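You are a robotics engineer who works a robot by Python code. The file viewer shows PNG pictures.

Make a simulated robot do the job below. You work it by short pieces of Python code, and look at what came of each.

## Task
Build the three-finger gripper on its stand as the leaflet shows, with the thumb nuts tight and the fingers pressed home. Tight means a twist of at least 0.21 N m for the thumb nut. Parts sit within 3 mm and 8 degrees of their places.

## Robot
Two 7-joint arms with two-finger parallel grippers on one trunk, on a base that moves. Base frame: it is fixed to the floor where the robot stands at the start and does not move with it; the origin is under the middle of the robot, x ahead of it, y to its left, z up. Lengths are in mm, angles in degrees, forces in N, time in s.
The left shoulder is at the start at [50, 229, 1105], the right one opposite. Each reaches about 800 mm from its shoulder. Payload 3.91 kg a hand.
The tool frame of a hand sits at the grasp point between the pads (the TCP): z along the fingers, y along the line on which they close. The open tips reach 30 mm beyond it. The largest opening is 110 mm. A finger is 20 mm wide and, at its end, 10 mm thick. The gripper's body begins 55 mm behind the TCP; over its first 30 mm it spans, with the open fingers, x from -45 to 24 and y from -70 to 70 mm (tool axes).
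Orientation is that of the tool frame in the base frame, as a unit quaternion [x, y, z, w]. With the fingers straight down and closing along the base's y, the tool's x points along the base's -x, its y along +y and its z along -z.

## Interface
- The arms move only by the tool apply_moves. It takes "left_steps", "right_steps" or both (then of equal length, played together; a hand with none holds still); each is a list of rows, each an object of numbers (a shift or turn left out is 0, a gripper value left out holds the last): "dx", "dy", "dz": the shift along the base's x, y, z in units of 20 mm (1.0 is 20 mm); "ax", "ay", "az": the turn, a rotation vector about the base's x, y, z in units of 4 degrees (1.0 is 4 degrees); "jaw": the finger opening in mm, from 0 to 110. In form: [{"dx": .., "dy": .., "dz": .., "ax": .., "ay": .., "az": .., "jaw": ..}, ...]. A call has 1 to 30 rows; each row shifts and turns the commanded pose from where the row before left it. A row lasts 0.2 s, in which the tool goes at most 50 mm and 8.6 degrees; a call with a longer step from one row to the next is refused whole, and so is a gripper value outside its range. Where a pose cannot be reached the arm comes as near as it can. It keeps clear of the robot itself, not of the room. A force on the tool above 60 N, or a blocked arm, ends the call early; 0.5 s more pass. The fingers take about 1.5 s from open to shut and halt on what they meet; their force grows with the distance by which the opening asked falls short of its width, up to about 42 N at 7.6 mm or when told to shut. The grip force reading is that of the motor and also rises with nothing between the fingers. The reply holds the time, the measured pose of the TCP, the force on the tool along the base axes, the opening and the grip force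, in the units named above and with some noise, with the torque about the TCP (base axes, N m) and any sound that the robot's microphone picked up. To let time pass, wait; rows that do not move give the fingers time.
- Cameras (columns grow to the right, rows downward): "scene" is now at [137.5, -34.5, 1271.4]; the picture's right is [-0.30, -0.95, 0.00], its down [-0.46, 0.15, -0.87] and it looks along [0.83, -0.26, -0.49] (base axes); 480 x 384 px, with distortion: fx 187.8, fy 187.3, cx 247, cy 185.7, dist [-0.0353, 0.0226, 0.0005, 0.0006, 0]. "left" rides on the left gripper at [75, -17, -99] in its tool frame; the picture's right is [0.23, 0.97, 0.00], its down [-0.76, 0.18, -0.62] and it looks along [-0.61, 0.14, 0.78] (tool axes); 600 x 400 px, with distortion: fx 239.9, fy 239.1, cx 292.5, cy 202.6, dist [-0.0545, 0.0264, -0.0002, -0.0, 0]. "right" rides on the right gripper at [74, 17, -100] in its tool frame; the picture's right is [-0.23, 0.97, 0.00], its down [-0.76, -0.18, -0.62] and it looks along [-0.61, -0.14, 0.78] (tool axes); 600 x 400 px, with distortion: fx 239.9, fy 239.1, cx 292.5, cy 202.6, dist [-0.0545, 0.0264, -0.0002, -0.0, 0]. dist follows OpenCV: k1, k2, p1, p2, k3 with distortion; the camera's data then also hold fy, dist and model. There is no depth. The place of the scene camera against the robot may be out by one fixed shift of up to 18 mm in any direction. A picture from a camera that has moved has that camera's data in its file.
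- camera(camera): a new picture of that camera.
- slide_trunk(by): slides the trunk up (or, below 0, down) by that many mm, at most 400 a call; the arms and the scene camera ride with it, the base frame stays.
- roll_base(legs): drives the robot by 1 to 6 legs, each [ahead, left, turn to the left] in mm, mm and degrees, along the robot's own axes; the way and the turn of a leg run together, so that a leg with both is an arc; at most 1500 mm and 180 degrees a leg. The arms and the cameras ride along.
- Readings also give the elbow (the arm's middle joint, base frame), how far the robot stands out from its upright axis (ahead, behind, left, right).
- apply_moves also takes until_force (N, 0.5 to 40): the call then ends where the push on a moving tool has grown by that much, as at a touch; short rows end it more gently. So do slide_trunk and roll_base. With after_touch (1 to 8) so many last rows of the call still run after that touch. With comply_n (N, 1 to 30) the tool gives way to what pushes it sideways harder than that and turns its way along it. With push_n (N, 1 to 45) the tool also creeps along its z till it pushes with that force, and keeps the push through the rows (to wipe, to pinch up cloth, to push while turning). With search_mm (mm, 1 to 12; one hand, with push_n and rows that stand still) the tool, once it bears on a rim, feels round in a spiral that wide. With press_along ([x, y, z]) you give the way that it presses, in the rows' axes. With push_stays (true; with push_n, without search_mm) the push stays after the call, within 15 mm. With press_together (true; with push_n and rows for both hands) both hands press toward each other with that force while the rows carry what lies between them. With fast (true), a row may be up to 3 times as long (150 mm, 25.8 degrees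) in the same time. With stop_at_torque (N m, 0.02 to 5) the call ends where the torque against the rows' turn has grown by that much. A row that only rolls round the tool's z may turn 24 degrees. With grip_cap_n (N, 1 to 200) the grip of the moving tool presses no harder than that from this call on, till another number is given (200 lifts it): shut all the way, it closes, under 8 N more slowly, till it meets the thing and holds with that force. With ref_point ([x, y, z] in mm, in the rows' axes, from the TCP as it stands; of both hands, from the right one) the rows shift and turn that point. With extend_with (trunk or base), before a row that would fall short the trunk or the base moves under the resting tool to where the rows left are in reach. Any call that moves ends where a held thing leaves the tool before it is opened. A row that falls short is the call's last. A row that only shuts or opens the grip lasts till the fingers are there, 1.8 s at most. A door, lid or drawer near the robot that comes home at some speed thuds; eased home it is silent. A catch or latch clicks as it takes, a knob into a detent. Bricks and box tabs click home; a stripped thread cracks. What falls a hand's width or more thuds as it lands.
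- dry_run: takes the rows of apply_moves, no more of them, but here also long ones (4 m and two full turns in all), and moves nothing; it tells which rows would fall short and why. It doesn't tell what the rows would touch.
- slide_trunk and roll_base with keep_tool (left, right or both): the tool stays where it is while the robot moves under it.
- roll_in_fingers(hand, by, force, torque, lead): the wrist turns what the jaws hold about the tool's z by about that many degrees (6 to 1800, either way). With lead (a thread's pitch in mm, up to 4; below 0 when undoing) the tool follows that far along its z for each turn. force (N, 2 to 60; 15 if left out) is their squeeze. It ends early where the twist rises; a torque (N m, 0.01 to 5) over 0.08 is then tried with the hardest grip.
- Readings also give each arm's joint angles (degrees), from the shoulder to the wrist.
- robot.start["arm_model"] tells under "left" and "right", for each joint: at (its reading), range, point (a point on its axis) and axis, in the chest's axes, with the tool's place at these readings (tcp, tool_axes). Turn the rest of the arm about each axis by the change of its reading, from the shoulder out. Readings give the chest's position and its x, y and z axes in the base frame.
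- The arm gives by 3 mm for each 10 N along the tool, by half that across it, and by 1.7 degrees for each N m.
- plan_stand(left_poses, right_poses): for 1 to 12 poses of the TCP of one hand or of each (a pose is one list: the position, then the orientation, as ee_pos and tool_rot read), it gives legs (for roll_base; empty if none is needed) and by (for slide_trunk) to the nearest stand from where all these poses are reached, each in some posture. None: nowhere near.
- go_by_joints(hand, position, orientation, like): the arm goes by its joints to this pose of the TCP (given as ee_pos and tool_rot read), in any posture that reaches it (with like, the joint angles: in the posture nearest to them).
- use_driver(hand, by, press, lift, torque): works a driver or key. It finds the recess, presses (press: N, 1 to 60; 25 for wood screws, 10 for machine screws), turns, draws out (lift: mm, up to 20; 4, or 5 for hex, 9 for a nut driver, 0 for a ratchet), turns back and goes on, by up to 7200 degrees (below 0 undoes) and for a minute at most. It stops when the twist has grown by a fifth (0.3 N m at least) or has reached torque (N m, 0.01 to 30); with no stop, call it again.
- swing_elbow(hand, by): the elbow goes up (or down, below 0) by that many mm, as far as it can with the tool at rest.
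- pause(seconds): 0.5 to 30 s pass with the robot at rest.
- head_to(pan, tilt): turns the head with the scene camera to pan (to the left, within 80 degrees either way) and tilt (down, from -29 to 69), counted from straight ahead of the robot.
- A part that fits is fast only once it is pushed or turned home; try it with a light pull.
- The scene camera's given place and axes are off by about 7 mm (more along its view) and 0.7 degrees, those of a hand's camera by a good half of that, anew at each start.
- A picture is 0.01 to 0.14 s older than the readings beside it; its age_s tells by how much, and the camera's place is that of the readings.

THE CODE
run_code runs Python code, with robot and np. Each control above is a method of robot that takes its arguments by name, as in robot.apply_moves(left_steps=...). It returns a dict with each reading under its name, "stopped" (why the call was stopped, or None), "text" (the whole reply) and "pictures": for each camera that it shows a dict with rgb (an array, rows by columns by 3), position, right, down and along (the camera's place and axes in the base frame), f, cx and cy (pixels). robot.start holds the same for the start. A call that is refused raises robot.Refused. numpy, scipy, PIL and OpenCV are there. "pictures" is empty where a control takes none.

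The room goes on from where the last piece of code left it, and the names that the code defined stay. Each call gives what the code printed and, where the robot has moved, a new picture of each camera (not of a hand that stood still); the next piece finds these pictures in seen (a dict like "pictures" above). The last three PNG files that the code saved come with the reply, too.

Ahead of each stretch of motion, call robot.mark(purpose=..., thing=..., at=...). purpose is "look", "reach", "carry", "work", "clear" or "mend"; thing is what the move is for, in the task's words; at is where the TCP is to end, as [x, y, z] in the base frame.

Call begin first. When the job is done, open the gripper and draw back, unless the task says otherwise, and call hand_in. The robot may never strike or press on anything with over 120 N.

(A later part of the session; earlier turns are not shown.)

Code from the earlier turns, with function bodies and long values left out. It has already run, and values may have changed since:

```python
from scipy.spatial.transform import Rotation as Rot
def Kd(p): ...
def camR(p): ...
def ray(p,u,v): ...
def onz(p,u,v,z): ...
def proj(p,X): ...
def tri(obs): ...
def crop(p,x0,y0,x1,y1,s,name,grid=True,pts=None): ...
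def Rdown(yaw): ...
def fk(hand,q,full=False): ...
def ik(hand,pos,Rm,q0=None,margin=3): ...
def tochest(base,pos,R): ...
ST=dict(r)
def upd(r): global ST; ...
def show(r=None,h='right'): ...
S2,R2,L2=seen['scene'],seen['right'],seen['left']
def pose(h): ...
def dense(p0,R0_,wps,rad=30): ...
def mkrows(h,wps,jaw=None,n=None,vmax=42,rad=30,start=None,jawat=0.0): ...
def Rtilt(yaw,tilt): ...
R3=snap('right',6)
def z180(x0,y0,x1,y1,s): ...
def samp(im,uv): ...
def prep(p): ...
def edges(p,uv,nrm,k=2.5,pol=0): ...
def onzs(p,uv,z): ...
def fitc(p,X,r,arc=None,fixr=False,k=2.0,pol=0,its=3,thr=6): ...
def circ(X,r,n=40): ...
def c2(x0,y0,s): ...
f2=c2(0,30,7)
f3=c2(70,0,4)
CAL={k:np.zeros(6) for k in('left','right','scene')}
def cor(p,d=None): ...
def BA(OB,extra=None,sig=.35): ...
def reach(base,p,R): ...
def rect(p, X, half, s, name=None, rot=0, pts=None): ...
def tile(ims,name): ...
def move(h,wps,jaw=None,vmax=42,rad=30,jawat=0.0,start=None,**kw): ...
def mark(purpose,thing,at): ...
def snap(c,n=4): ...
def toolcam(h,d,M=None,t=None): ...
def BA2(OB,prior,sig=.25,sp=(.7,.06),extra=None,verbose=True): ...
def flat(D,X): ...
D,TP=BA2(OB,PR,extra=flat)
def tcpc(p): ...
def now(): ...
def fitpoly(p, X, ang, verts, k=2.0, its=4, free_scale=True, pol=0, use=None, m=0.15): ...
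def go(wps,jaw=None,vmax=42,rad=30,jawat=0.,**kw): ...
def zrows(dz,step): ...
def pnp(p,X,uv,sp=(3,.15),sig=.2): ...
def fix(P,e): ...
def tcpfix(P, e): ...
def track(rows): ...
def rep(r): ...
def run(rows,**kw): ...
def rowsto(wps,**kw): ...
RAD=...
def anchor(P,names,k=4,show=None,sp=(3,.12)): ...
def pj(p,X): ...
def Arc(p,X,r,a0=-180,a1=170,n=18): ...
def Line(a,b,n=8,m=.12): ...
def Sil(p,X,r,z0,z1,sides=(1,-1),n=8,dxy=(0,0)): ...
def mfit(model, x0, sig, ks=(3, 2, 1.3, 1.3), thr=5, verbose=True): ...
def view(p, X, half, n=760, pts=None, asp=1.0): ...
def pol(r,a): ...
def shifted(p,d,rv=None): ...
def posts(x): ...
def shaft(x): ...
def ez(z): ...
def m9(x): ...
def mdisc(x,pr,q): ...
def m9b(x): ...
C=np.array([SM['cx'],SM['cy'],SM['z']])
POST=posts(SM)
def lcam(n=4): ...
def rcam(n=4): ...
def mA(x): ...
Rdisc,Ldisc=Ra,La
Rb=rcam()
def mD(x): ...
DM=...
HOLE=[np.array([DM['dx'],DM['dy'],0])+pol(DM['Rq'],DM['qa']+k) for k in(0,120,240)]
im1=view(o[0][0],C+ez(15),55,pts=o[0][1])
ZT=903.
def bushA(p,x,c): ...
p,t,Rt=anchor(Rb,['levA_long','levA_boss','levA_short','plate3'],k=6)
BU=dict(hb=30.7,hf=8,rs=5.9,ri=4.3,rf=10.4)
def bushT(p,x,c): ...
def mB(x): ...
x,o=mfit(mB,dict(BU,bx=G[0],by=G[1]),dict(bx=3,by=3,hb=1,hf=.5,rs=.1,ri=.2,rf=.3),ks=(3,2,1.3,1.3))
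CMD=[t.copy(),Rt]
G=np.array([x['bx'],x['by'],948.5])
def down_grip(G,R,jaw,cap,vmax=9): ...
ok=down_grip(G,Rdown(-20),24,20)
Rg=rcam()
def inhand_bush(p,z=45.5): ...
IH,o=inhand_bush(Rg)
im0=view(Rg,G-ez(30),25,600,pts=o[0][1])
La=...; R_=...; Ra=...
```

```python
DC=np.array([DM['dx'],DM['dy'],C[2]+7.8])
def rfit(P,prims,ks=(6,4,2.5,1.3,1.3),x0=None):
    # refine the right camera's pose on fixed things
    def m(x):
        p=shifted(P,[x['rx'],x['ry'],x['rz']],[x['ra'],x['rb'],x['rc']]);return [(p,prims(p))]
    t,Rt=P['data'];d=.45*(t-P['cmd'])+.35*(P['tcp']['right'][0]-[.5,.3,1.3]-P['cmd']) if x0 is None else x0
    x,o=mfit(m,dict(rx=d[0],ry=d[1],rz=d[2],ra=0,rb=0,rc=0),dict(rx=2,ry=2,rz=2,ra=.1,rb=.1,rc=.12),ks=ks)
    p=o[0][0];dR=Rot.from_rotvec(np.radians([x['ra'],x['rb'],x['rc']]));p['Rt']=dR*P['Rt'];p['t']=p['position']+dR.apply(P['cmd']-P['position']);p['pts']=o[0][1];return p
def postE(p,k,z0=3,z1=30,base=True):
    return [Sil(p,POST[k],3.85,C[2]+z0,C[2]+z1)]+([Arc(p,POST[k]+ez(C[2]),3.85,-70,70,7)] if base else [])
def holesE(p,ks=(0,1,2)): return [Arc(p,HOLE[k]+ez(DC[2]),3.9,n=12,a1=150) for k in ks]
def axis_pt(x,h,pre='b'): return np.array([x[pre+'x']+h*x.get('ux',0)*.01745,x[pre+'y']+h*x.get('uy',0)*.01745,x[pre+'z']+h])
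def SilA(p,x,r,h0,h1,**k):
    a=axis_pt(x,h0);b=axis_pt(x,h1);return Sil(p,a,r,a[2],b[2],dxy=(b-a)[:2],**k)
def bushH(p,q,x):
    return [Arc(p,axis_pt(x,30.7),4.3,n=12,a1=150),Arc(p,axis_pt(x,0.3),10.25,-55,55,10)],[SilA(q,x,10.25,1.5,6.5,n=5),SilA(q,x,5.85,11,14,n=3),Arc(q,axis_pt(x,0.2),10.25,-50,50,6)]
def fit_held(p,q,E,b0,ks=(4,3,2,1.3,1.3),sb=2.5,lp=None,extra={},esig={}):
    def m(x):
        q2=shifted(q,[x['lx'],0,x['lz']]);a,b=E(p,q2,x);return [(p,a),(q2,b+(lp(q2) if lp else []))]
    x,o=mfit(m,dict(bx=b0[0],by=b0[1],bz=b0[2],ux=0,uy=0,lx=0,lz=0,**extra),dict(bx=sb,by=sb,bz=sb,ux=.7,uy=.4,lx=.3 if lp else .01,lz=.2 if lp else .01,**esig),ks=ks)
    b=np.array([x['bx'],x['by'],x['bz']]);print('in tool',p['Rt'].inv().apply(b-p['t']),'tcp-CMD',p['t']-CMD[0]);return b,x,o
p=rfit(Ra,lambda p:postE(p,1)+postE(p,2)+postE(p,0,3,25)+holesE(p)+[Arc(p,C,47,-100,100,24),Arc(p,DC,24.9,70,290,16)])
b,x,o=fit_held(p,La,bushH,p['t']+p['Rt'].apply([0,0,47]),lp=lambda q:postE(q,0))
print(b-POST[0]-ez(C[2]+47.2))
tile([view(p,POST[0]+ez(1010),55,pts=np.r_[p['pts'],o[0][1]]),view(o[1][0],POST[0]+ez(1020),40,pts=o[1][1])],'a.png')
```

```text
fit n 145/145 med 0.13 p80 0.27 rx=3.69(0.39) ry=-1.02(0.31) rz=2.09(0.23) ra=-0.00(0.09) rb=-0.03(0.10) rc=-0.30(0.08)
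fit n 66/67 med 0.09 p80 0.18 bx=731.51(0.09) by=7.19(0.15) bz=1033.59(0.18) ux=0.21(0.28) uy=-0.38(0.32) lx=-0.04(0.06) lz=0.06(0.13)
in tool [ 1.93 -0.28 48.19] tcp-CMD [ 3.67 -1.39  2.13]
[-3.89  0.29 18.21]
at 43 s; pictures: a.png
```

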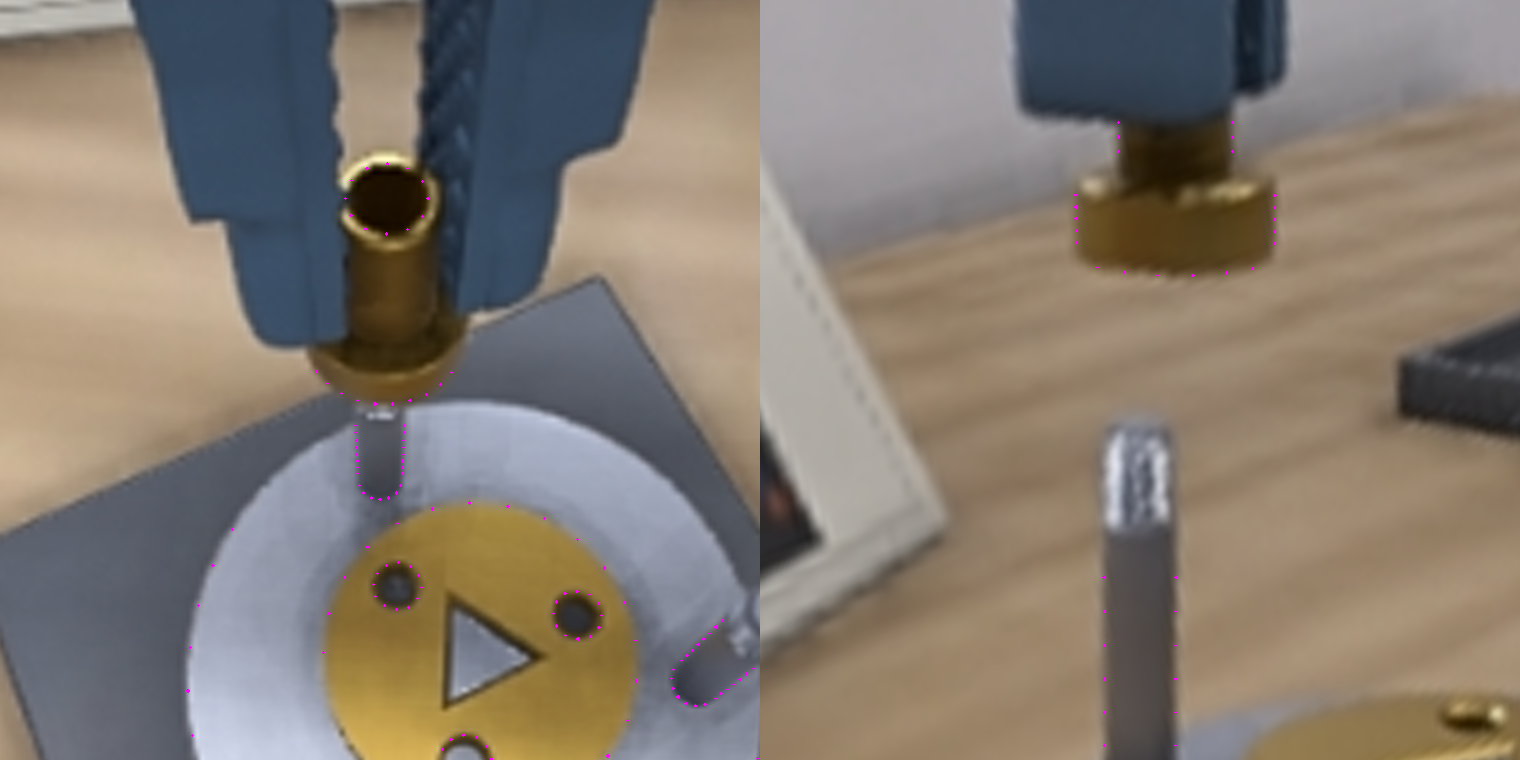

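```python
ZP=C[2]+47.2
def standE(p,skip=None,z1=22):
    E=holesE(p)+[Arc(p,C,47,-100,100,24),Arc(p,DC,24.9,70,290,16)]
    for k in range(3): E+=postE(p,k,3,z1 if k==skip else 30)
    return E
def align(target,tol=0):
    global b,IH
    CMD[0]=p['t'].copy();IH=p['Rt'].inv().apply(b-p['t']);return CMD[0]+(target-b)
T=align(POST[0]+ez(ZP+2.5));go([(T+ez(4),None),(T,None)],vmax=9)
Ra=rcam();La=lcam()
p=rfit(Ra,lambda p:standE(p,0,18))
b,x,o=fit_held(p,La,bushH,p['t']+p['Rt'].apply(IH),ks=(3,2,1.3,1.3),lp=lambda q:postE(q,0))
print(b-POST[0]-ez(ZP))
tile([view(p,POST[0]+ez(1010),55,pts=np.r_[p['pts'],o[0][1]]),view(o[1][0],POST[0]+ez(1020),40,pts=o[1][1])],'a.png')
```

```text
t 44.2 CMD [ 737.4     7.08 1066.06] cam-CMD [-0.9   0.61  0.57] rd-CMD [-2.4   0.42  1.34] yaw 0.27 lean [-0.1   0.13] F [-0.2, 1.0, -0.1] T [0.01, -0.01, 0.0] open 11.2 g 18.6 j7 -123.1 
fit n 143/145 med 0.11 p80 0.28 rx=-0.84(0.32) ry=-0.17(0.28) rz=-0.13(0.20) ra=-0.00(0.08) rb=-0.02(0.09) rc=0.09(0.06)
fit n 64/67 med 0.10 p80 0.19 bx=734.64(0.09) by=6.71(0.15) bz=1017.54(0.18) ux=0.50(0.25) uy=-0.23(0.29) lx=-0.04(0.06) lz=0.01(0.13)
in tool [ 1.94 -0.37 48.43] tcp-CMD [-0.78 -0.06 -0.1 ]
[-0.76 -0.2   2.16]
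at 44 s; pictures: scene, right, a.png
```

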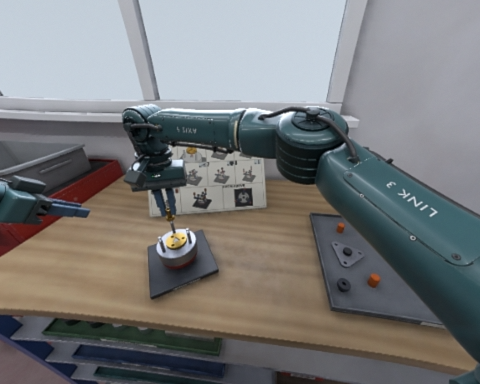

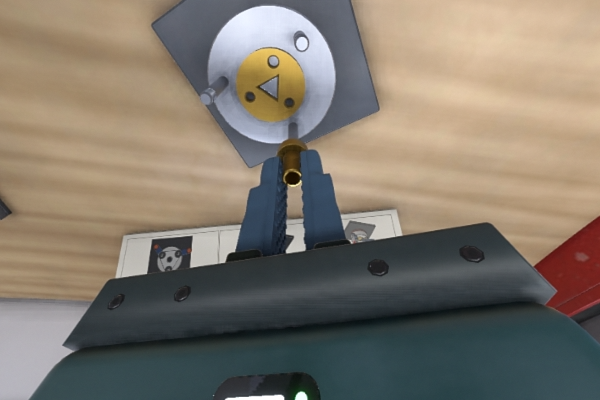

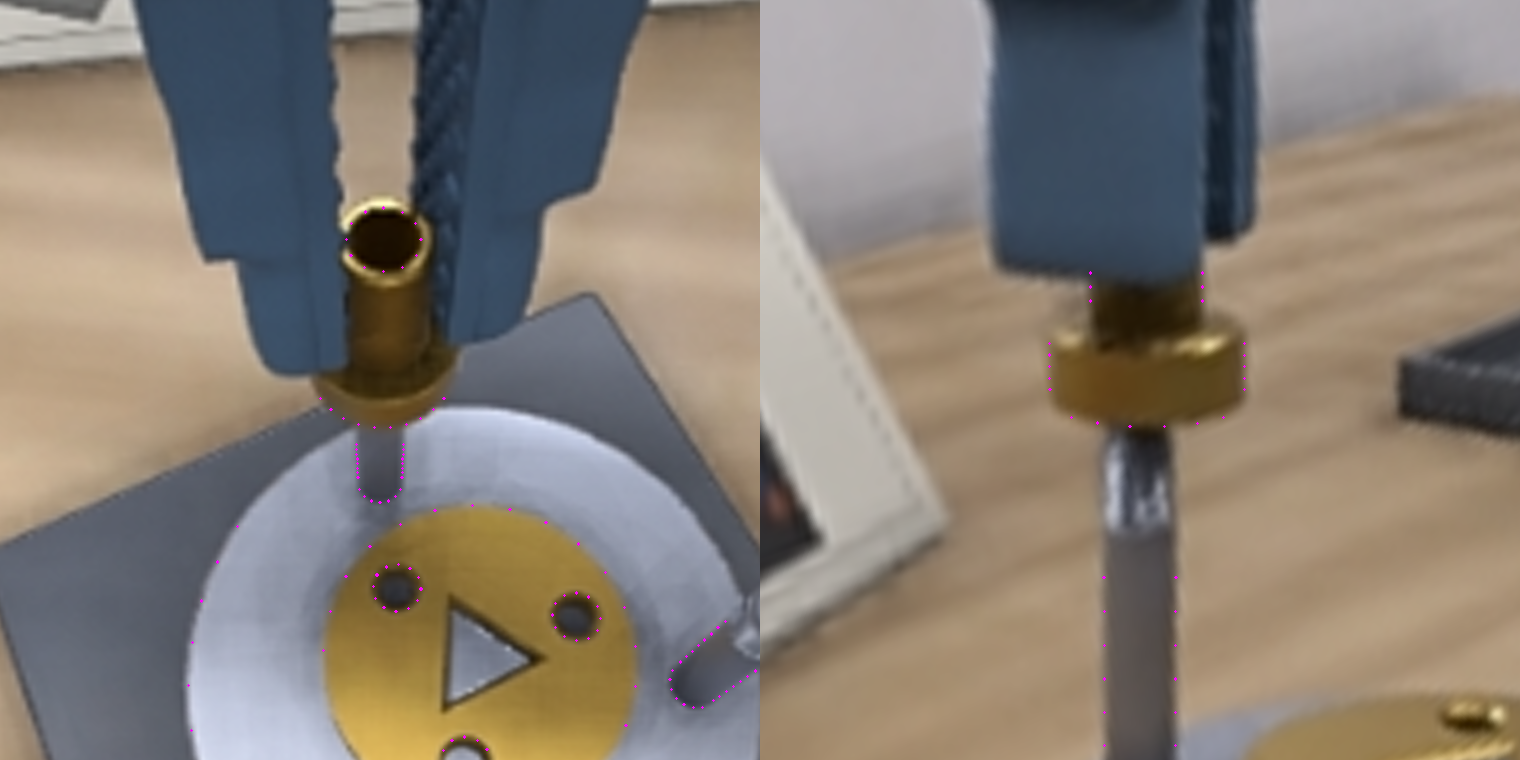

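```python
def insert(dxy,gap,depth,force=5,over=1.2,enter=5,step=4.5,**kw):
    rows=[dict(dx=dxy[0]/20,dy=dxy[1]/20,dz=-max(gap-1.5,0)/20)]+zrows(-(min(gap,1.5)+enter),1.3)
    rest=depth-enter
    if rest>4: rows+=zrows(-(rest-3),step);rest=3
    rows+=zrows(-(rest+over),1.1)
    z0=CMD[0][2];zr=ST['right_ee_pos'][2];r=run(rows,until_force=force,**kw);print('went down (reading)',round(zr-r['right_ee_pos'][2],1),'of',round(gap+depth,1));return r
d=POST[0]+ez(ZP)-b;CMD[0]=p['t'].copy();IH=p['Rt'].inv().apply(b-p['t'])
r=insert(d[:2],-d[2],47.2)
Ra=rcam();La=lcam()
tile([view(Ra,POST[0]+ez(990),45),view(La,POST[0]+ez(990),40,pts=np.r_[circ(POST[0]+ez(C[2]),10.25),circ(POST[0]+ez(C[2]+8),10.25)])],'a.png')
```

```text
t 48.8 CMD [ 737.38    7.21 1015.4 ] cam-CMD [0.76 0.83 2.05] rd-CMD [0.02 0.69 3.3 ] yaw 0.31 lean [-0.08  0.14] F [-0.7, -0.2, 0.5] T [0.0, 0.03, 0.0] open 11.2 g 18.4 j7 -121.9 ["stopped in row 19 (right hand): the force on the tool changed by as much as was asked; the commanded pose now lies on the row's line, as far along as the tool got"]
went down (reading) 48.7 of 49.4
at 49 s; pictures: scene, right, a.png
```

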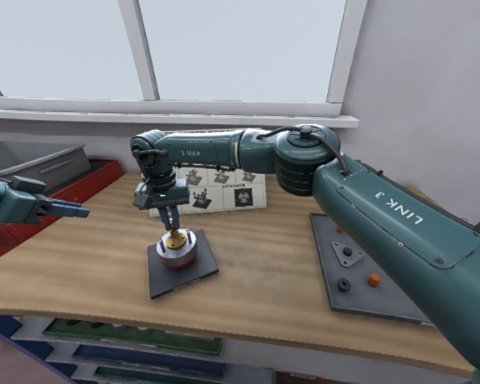

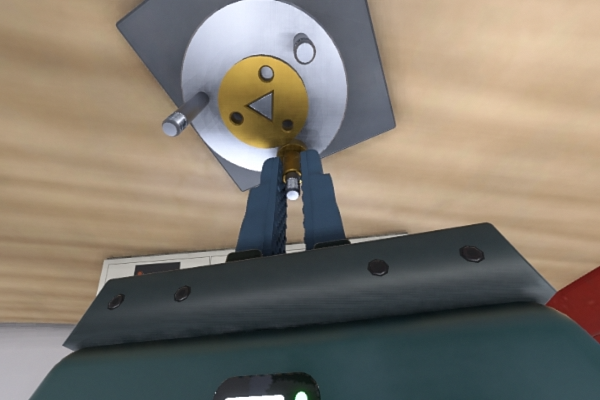

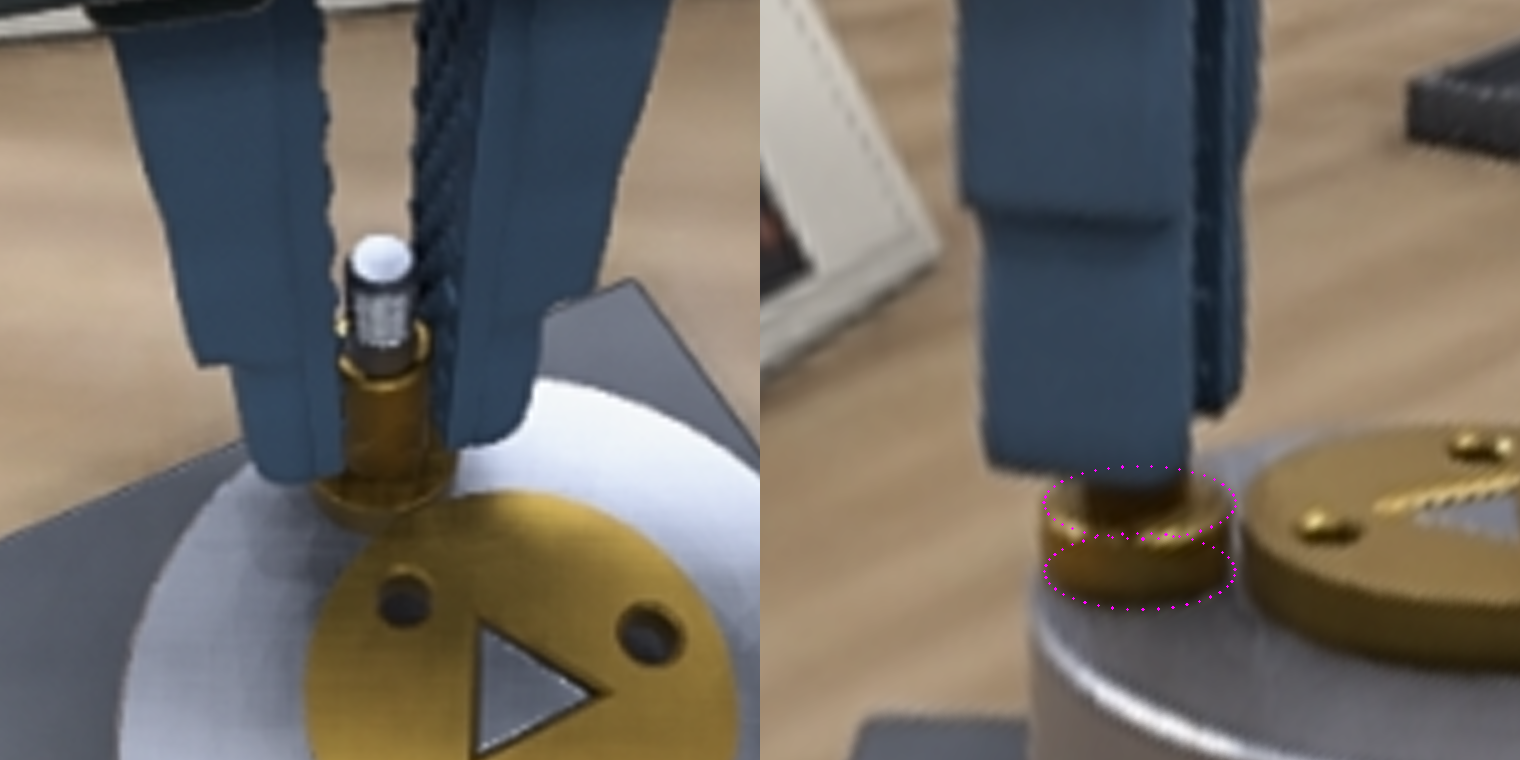

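```python
R3c=cor(R3,CAL['right']+[.3,.76,.08,-.06,-.01,.03])
TP['bushB']=onz(R3c,*f3(207,780),933.7);TP['bushC']=onz(R3c,*f3(126,656),933.7);TP['levC_boss']=onz(R3c,*f3(398,735),922.5);TP['levC_long']=onz(R3c,*f3(298,700),911.2)
TP['pin2']=onz(R3c,*f3(519,431),930.2);TP['pin3']=onz(R3c,*f3(420,490),930.2);TP['nutB']=onz(cor(R2),*f2(1083,329),923.5)
for n in('bushB','bushC','levC_boss','levC_long','pin2','pin3','nutB'):print(n,TP[n])
def release_go(jaw,up,wps,jaw2,thing,nxt,dry=True):
    mark('clear',thing,CMD[0]+ez(up))
    run([dict(jaw=jaw)]+rowsto([(CMD[0]+ez(up),None)],vmax=30))
    pics=(rcam(),lcam())
    mark('reach',nxt,wps[-1][0]);rows=rowsto(wps,jaw=jaw2,rad=40)
    if dry:
        d=robot.dry_run(right_steps=rows)['text']
        if 'every row' not in d: print(d);return pics
    run(rows);return pics
CMD[0][2]=C[2]+IH[2]
G=TP['bushC']*[1,1,0]
pics=release_go(20,48,[(CMD[0]+[-40,-110,52],None),(G+ez(1035),Rdown(-50)),(G+ez(975),None)],28,'bush','bush')
Rb=rcam()
tile([view(pics[0],C+ez(15),55,600),view(pics[1],C+ez(15),55,600),view(Rb,G+ez(925),45,600)],'a.png')
```

```text
bushB [ 417.22 -787.9   933.7 ]
bushC [ 377.22 -750.31  933.7 ]
levC_boss [ 464.58 -727.8   922.5 ]
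levC_long [ 427.53 -748.77  911.2 ]
pin2 [ 444.48 -589.79  930.2 ]
pin3 [ 429.73 -626.99  930.2 ]
nutB [ 529.02 -370.94  923.5 ]
t 50.1 CMD [ 737.38    7.21 1064.61] cam-CMD [ 1.3   0.   -0.31] rd-CMD [0.82 0.09 1.39] yaw 0.28 lean [-0.12  0.2 ] F [0.3, -0.3, -0.3] T [0.03, -0.02, 0.03] open 20.0 g 0.0 j7 -123.3 
t 55.4 CMD [ 377.22 -750.31  975.  ] cam-CMD [-0.35 -0.25  1.25] rd-CMD [ 1.48 -0.29  2.1 ] yaw -49.76 lean [-0.09  0.  ] F [-0.7, -0.1, -0.3] T [0.01, -0.01, 0.03] open 28.1 g 0.0 j7 -159.8
at 55 s; pictures: scene, right, a.png
```

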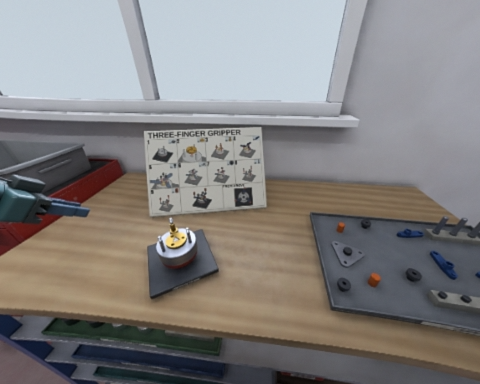

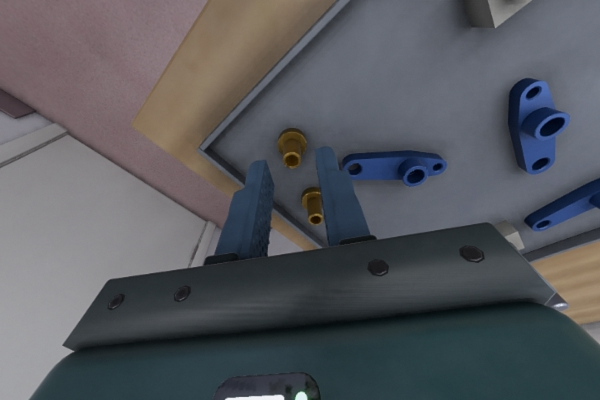

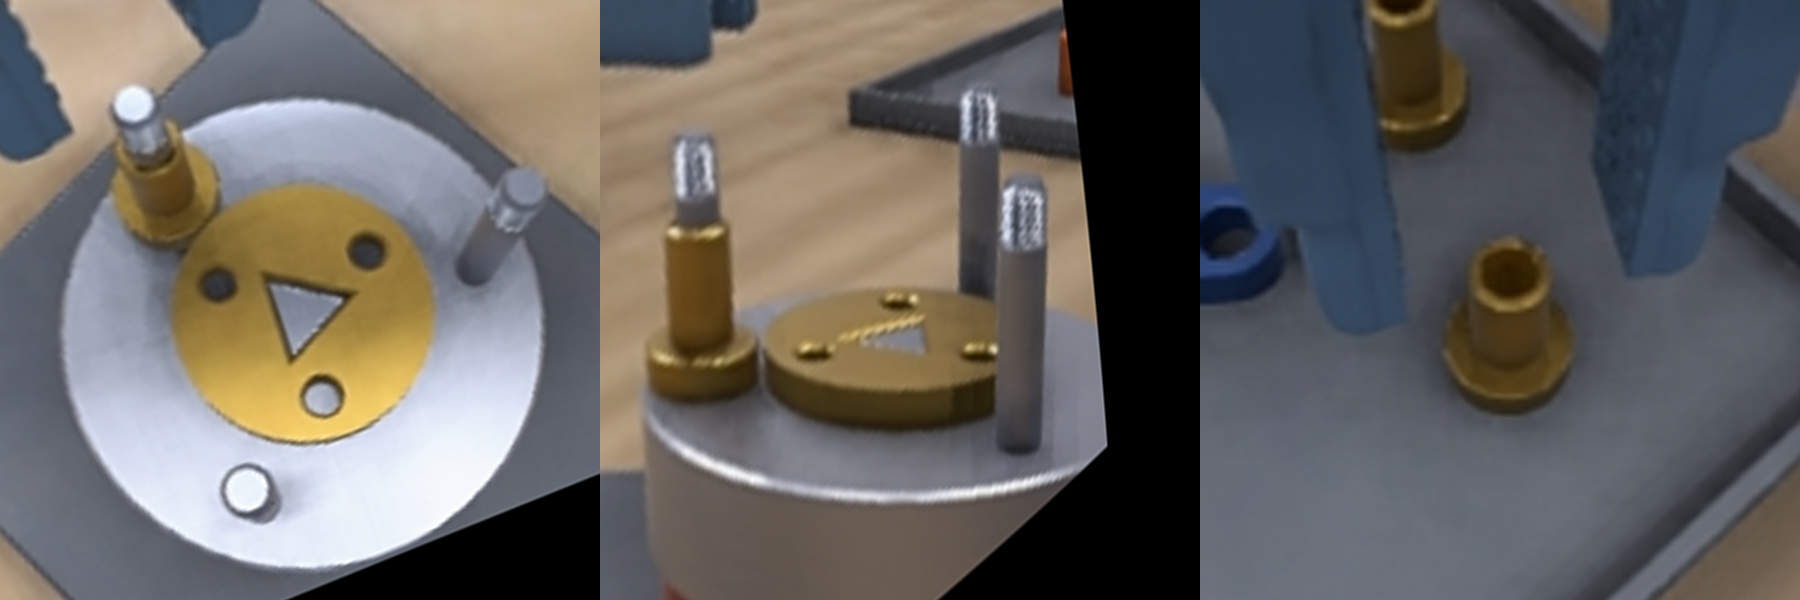

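```python
RAD.update(levC_boss=(6.2,1),levC_long=(5.25,1))
p,t,Rt=anchor(Rb,['levB_long','levB_boss','levB_short','levC_boss','levC_long'],k=6)
x,o=mfit(mB,dict(BU,bx=G[0],by=G[1]),dict(bx=3,by=3,hb=.3,hf=.1,rs=.05,ri=.1,rf=.1),ks=(5,3,2,1.3,1.3))
im0=view(p,G+ez(920),25,600,pts=o[0][1])
f=fitc(p,TP['bushB'],4.3,pol=1,k=4);print('bushB',f['X'],f['r'],f['rms']);TP['bushB']=f['X']
f=fitc(p,onz(p,437,166,911.2),3.35,pol=1,k=3);print('levC_short',f['X'],f['r'],f['rms']);TP['levC_short']=f['X'];RAD['levC_short']=(3.35,1)
assert np.hypot(x['bx']-G[0],x['by']-G[1])<3
CMD=[t.copy(),Rt];G=np.array([x['bx'],x['by'],948.5])
ok=down_grip(G,Rdown(-50),22,20);assert ok and 9<ST['right_opening']<13
IH=np.array([0,-.3,46.5]);R_=Rdown(-5);T=POST[2]+ez(ZP+6)-R_.apply(IH);mark('carry','bush',T-ez(53))
go([(CMD[0]+ez(95),None),(np.array([560,-480,1075.]),Rdown(-30)),(T+[-15,-70,18],R_),(T+ez(14),R_),(T,None)],rad=35)
Ra=rcam();La=lcam()
tile([im0,view(Ra,POST[2]+ez(1020),45,600),view(La,POST[2]+ez(1020),45,600)],'a.png')
```

```text
anchor ['levB_long', 'levB_boss', 'levB_short', 'levC_boss', 'levC_long'] res [ 0.53 -0.32 -2.32 -0.03  0.31  0.37 -0.21 -0.53 -0.01  0.59] tcp-CMD [-0.83 -2.01  0.49] drot [ 0.06 -0.    0.35]
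fit n 39/42 med 0.20 p80 0.49 bx=375.19(0.11) by=-753.14(0.14) hb=30.56(0.30) hf=8.00(0.10) rs=5.92(0.06) ri=4.24(0.08) rf=10.15(0.14)
bushB [ 415.34 -790.68  933.7 ] 4.195886536489107 0.09498692445097356
levC_short [ 483.14 -716.84  911.2 ] 3.3007823722298544 0.08849466924745064
Traceback (most recent call last):
  File "code48", line 8, in <module>
    assert np.hypot(x['bx']-G[0],x['by']-G[1])<3
           ^^^^^^^^^^^^^^^^^^^^^^^^^^^^^^^^^^^^^
AssertionError
at 55 s; pictures: none, as the robot has not moved
```

```python
CMD=[t.copy(),Rt];G=np.array([x['bx'],x['by'],948.5])
ok=down_grip(G,Rdown(-50),22,20);assert ok and 9<ST['right_opening']<13
IH=np.array([0,-.3,46.5]);R_=Rdown(-5);T=POST[2]+ez(ZP+6)-R_.apply(IH);mark('carry','bush',T-ez(53))
go([(CMD[0]+ez(95),None),(np.array([560,-480,1075.]),Rdown(-30)),(T+[-15,-70,18],R_),(T+ez(14),R_),(T,None)],rad=35)
Ra=rcam();La=lcam()
tile([im0,view(Ra,POST[2]+ez(1020),45,600),view(La,POST[2]+ez(1020),45,600)],'a.png')
```

```text
t 57.1 CMD [ 375.19 -753.14  948.5 ] cam-CMD [0.62 3.53 0.01] rd-CMD [1.31 3.54 0.4 ] yaw -50.26 lean [-0.13  0.09] F [0.0, 0.6, 0.5] T [0.0, 0.03, -0.05] open 22.0 g 0.1 j7 -159.3 
t 58.4 CMD [ 375.19 -753.14  948.5 ] cam-CMD [ 0.63  3.65 -0.1 ] rd-CMD [1.31 3.54 0.3 ] yaw -50.26 lean [-0.12  0.1 ] F [0.1, -0.13, -0.04] T [0.0, 0.01, 0.03] open 10.8 g 20.5 j7 -159.3 
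t 63.7 CMD [ 690.02  -35.53 1067.88] cam-CMD [ 1.21  3.18 -0.53] rd-CMD [1.68 4.13 1.02] yaw -5.32 lean [-0.22  0.19] F [-1.0, -0.3, -0.3] T [0.01, 0.0, 0.01] open 10.8 g 20.7 j7 -103.9
at 64 s; pictures: scene, right, a.png
```

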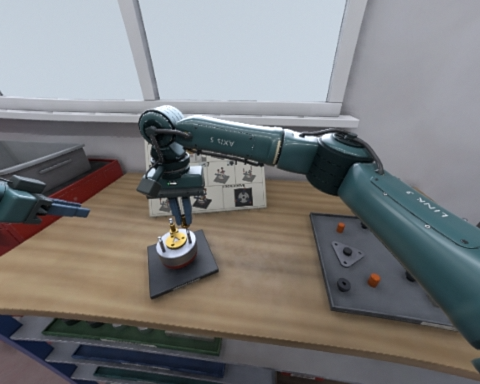

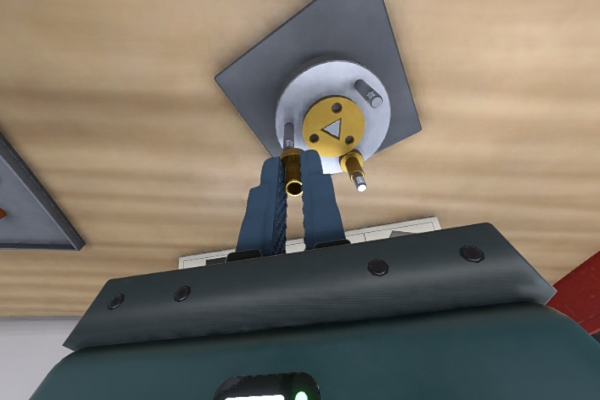

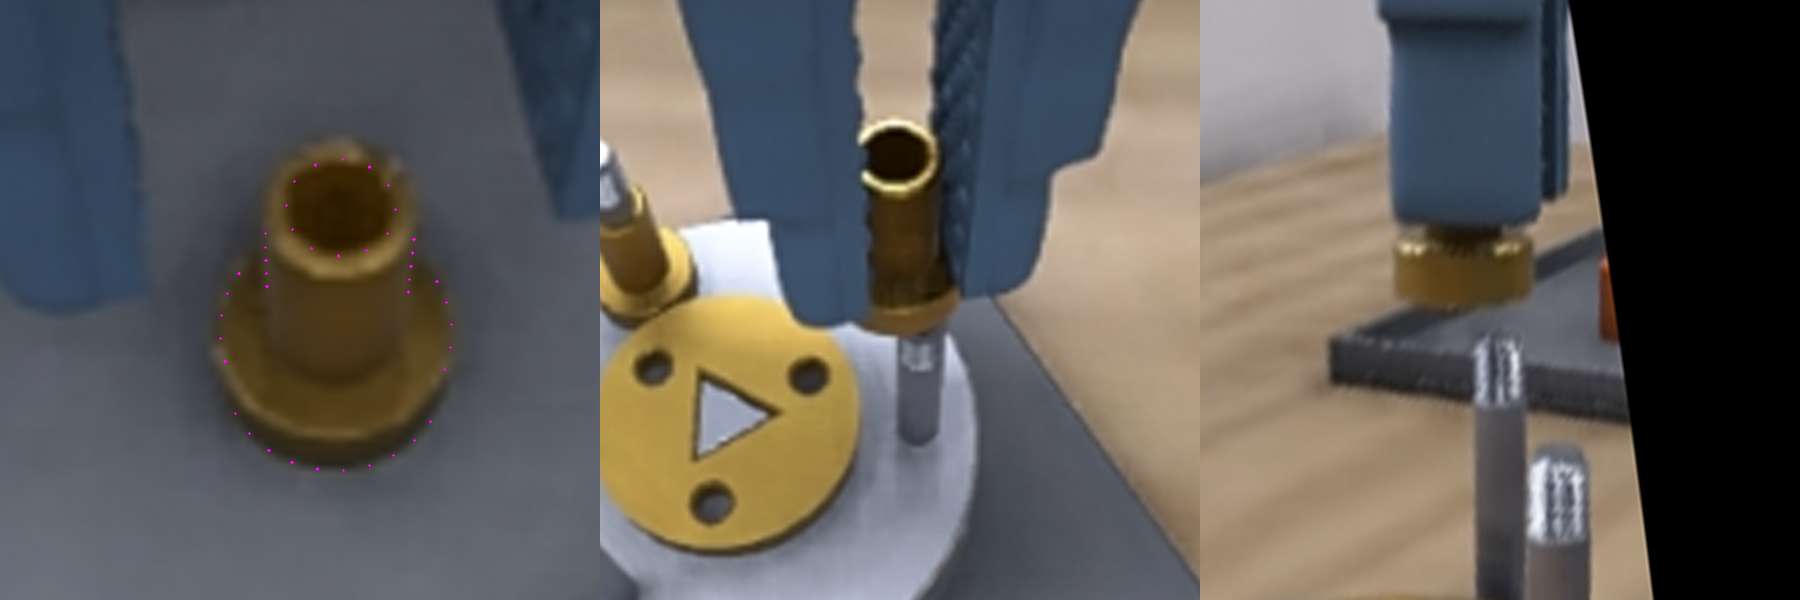

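```python
def reframe():
    CMD[0]=.5*(now()[0]+[.5,-.7,-.3])+.5*(np.array(ST['right_ee_pos'])+[.5,-1,-1.5])
def bushH(p,q,x):
    return [Arc(p,axis_pt(x,30.7),4.3,n=12,a1=150),Arc(p,axis_pt(x,0.3),10.25,-40,40,8)],[SilA(q,x,10.25,1.5,6.5,n=5),Arc(q,axis_pt(x,0.2),10.25,-50,50,6)]
E2=lambda p:holesE(p)+[Arc(p,C,47,-70,70,24),Arc(p,DC,24.9,-120,120,16)]+postE(p,1)+postE(p,2,3,20)
p=rfit(Ra,E2)
b0,e=tri([(p,293.5,186.5),(La,*pj(La,np.array([POST[2]+ez(ZP+6+30.7)+[5,0,0]]))[0])]);print(b0,e)
b,x,o=fit_held(p,La,bushH,b0-ez(30.7))
print(b-POST[2]-ez(ZP))
tile([view(p,POST[2]+ez(1010),55,pts=np.r_[p['pts'],o[0][1]]),view(o[1][0],POST[2]+ez(1020),40,pts=o[1][1])],'a.png')
```

```text
fit n 120/122 med 0.10 p80 0.20 rx=2.21(0.36) ry=2.94(0.37) rz=-1.10(0.28) ra=0.01(0.09) rb=-0.03(0.11) rc=-0.12(0.14)
[ 694.44  -33.54 1052.22] [0.3, 0.3]
fit n 34/36 med 0.11 p80 0.32 bx=695.19(0.09) by=-33.25(0.24) bz=1021.30(0.20) ux=0.49(0.32) uy=-0.42(0.45) lx=0.00(0.01) lz=0.00(0.01)
in tool [-3.1  -0.36 45.5 ] tcp-CMD [ 2.21  2.8  -1.07]
[5.19 2.57 5.92]
at 64 s; pictures: a.png
```

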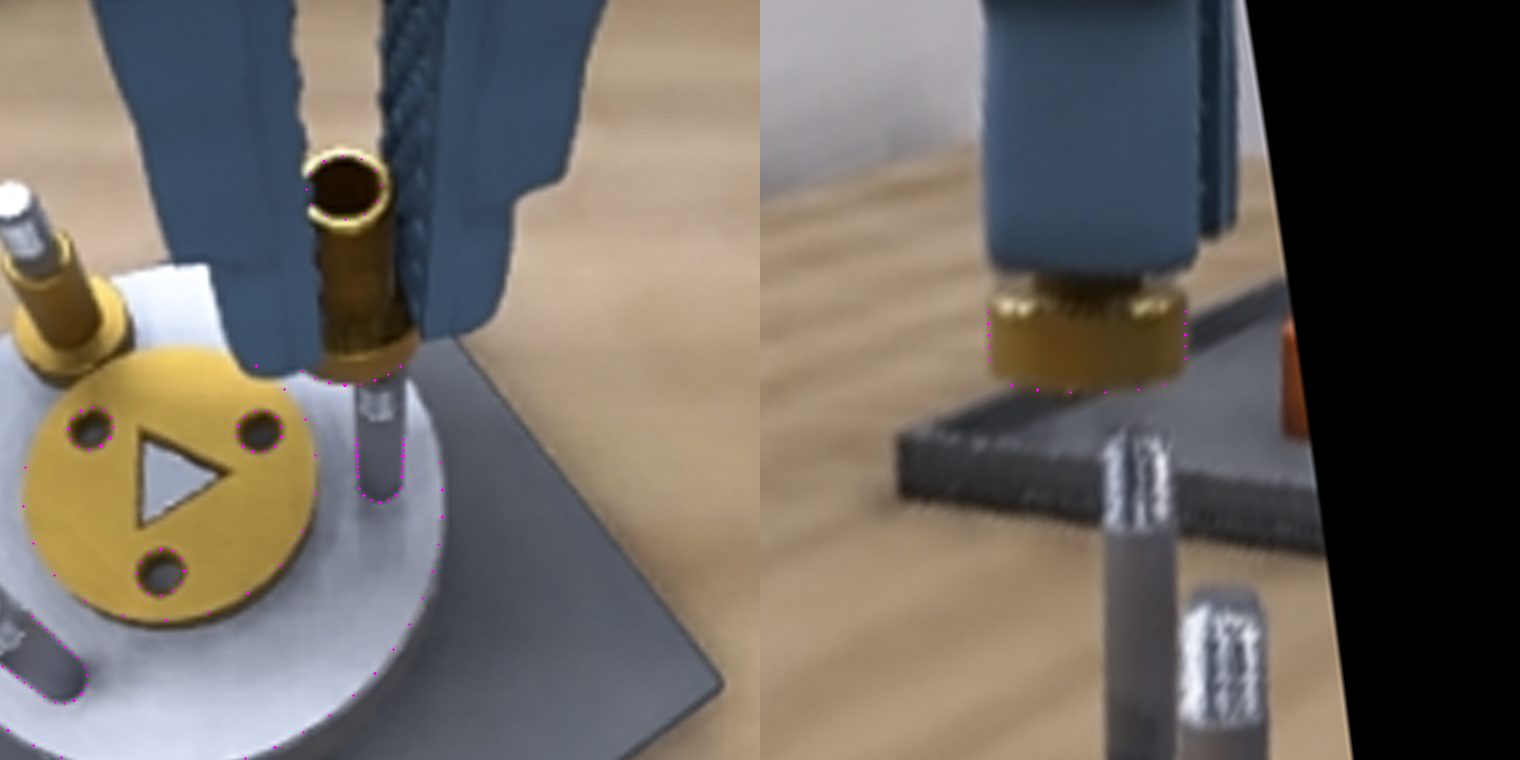

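```python
def refit(E,EH,**k):
    global Ra,La,p,b,x,o
    Ra=rcam();La=lcam();p=rfit(Ra,E);b,x,o=fit_held(p,La,EH,p['t']+p['Rt'].apply(IH),ks=(3,2,1.3,1.3),**k)
T=align(POST[2]+ez(ZP+2.8));go([(T+ez(1.5),None),(T,None)],vmax=5)
refit(E2,bushH);d=POST[2]+ez(ZP)-b;print(-d)
im=[view(p,POST[2]+ez(1010),45,500,pts=np.r_[p['pts'],o[0][1]]),view(o[1][0],POST[2]+ez(1020),30,500,pts=o[1][1])]
if np.hypot(*d[:2])<1.6 and 1.5<-d[2]<5:
    align(b);r=insert(d[:2],-d[2],47.2);Ra=rcam();La=lcam()
    im+=[view(Ra,POST[2]+ez(990),40,500)]
tile(im,'a.png')
```

```text
t 64.4 CMD [ 687.04  -35.3  1063.69] cam-CMD [-1.63 -0.12  1.71] rd-CMD [-0.64 -0.1   1.71] yaw -5.43 lean [-0.15  0.29] F [-0.2, -0.1, -0.4] T [0.0, 0.01, 0.01] open 10.8 g 20.3 j7 -102.7 
fit n 120/122 med 0.10 p80 0.21 rx=-0.06(0.32) ry=-0.62(0.36) rz=1.46(0.27) ra=0.00(0.09) rb=-0.01(0.10) rc=-0.08(0.13)
fit n 34/36 med 0.09 p80 0.21 bx=689.86(0.08) by=-36.59(0.20) bz=1019.68(0.14) ux=0.59(0.26) uy=-0.30(0.38) lx=0.00(0.01) lz=0.00(0.01)
in tool [-3.02 -0.45 45.47] tcp-CMD [-0.07 -0.72  1.48]
[-0.13 -0.76  4.3 ]
t 66.8 CMD [ 687.1   -35.26 1012.46] cam-CMD [-0.82  1.02 36.65] rd-CMD [-1.2   1.56 38.94] yaw -5.35 lean [0.22 0.17] F [0.0, 0.5, -0.3] T [0.0, 0.02, 0.03] open 10.8 g 20.5 j7 -102.2 ["stopped in row 10 (right hand): the force on the tool changed by as much as was asked; the commanded pose now lies on the row's line, as far along as the tool got"]
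went down (reading) 14.0 of 51.5
at 67 s; pictures: scene, right, a.png
```

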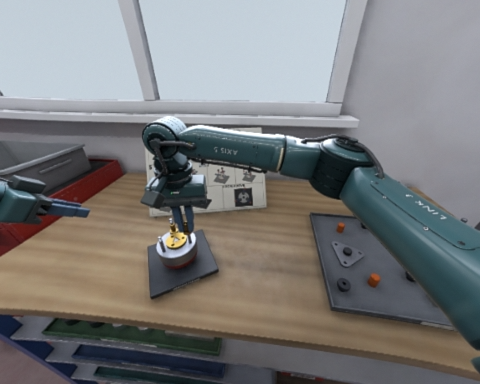

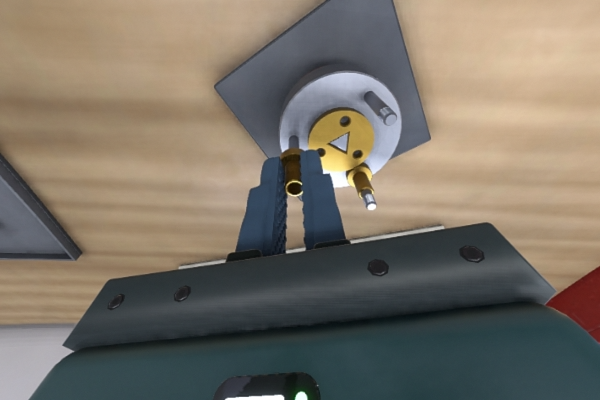

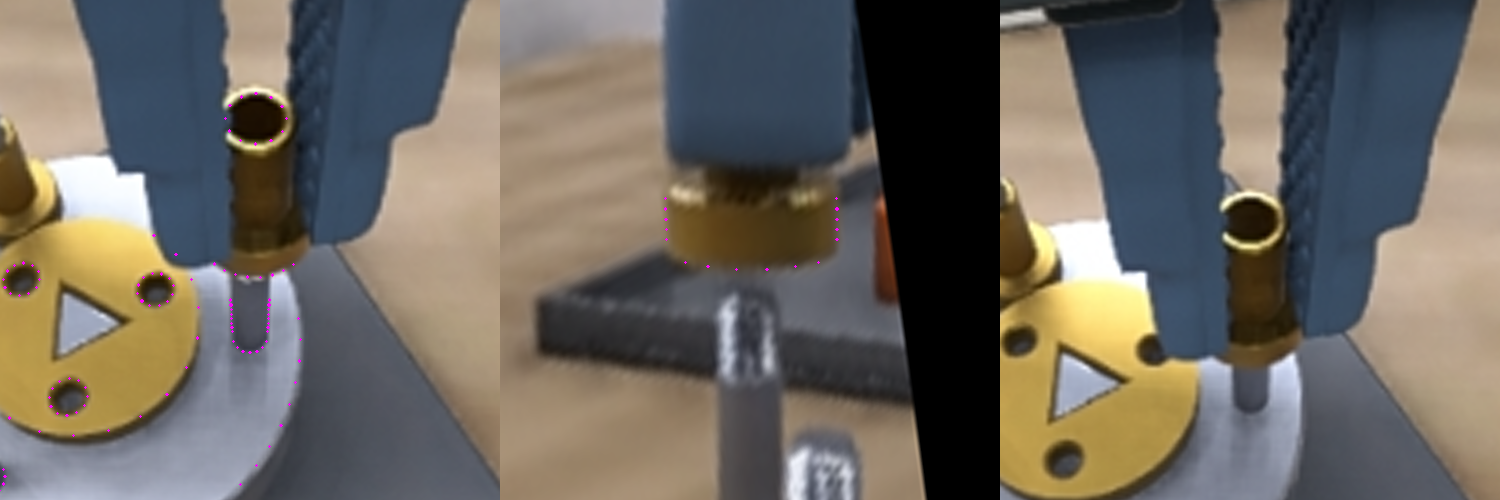

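```python
CMD[0][2]=now()[0][2]-.3
E2b=lambda p:holesE(p,(0,1))+[Arc(p,C,47,-70,70,24),Arc(p,DC,24.9,-80,120,16)]+postE(p,1)+postE(p,2,2,10)
refit(E2b,bushH);d=POST[2]+ez(ZP)-b;print(-d)
tile([view(p,POST[2]+ez(1005),40,pts=np.r_[p['pts'],o[0][1]]),view(o[1][0],POST[2]+ez(1005),30,pts=o[1][1])],'a.png')
```

```text
fit n 102/110 med 0.10 p80 0.20 rx=-0.58(0.30) ry=0.41(0.35) rz=0.85(0.26) ra=-0.04(0.10) rb=-0.02(0.10) rc=-0.01(0.09)
fit n 35/36 med 0.14 p80 0.35 bx=689.82(0.11) by=-35.52(0.21) bz=1004.04(0.17) ux=0.28(0.27) uy=-0.34(0.40) lx=-0.00(0.01) lz=-0.00(0.01)
in tool [-3.18 -0.38 45.67] tcp-CMD [-0.55  0.34  0.89]
[ -0.17   0.31 -11.34]
at 67 s; pictures: a.png
```

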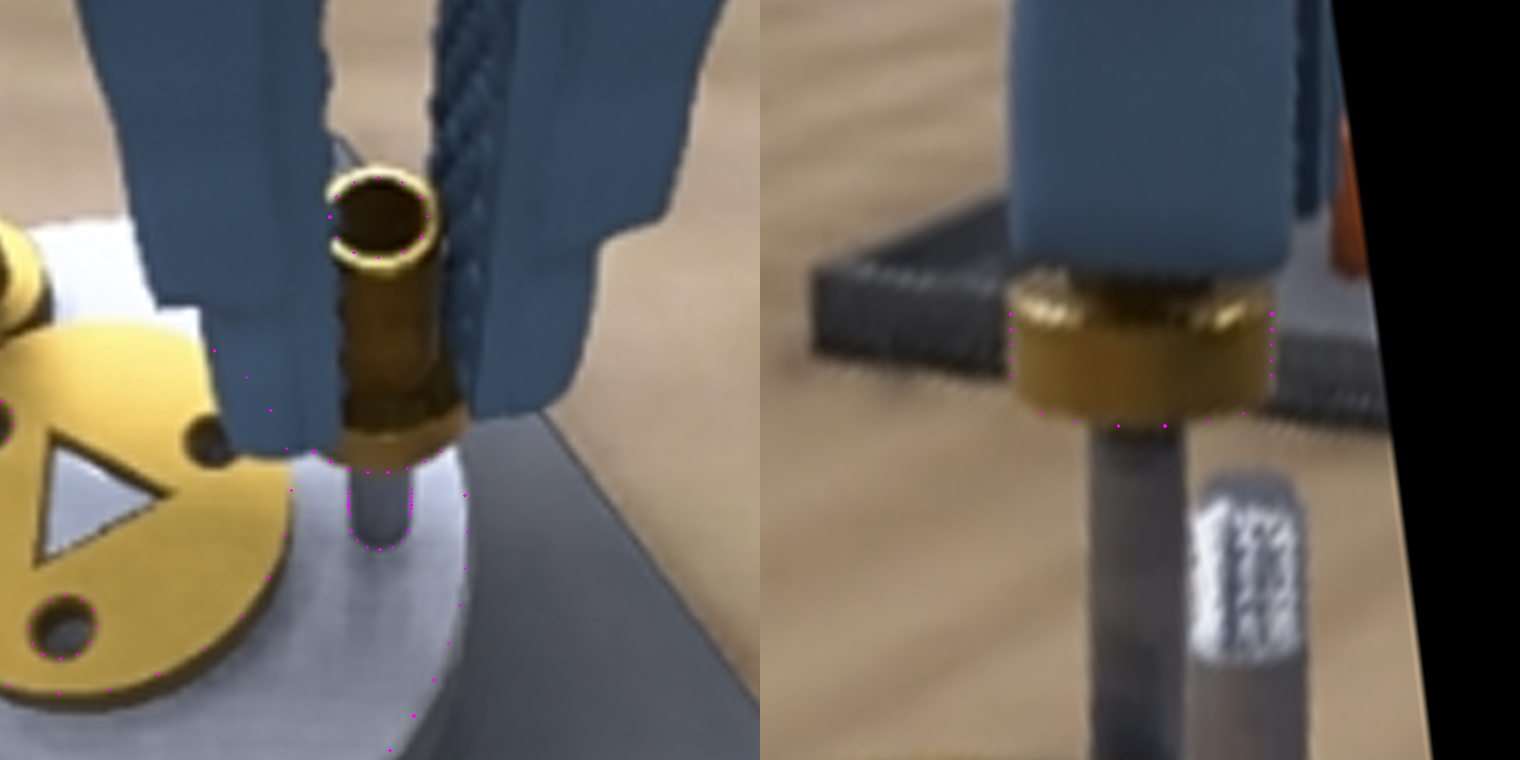

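```python
align(b)
rows=[dict(dx=.15/20,dy=-.35/20)]+zrows(-3.3,1.1)+zrows(-29.5,4.2)+zrows(-4.4,1.1)
z0=ST['right_ee_pos'][2];r=run(rows,until_force=6);print(z0-r['right_ee_pos'][2],'of',b[2]-C[2])
Ra=rcam();La=lcam()
tile([view(Ra,POST[2]+ez(990),45),view(La,POST[2]+ez(990),40,pts=np.r_[circ(POST[2]+ez(C[2]+8),10.25)])],'a.png')
```

```text
t 70.3 CMD [ 686.7   -35.26 1012.5 ] cam-CMD [-2.52 -0.09  1.36] rd-CMD [-1.1   0.96  3.2 ] yaw -5.45 lean [0.24 0.12] F [3.1, -1.1, 4.0] T [-0.01, -0.03, 0.02] open 10.8 g 20.7 j7 -101.8 
35.700000000000045 of 35.86012958033541
at 70 s; pictures: scene, right, a.png
```

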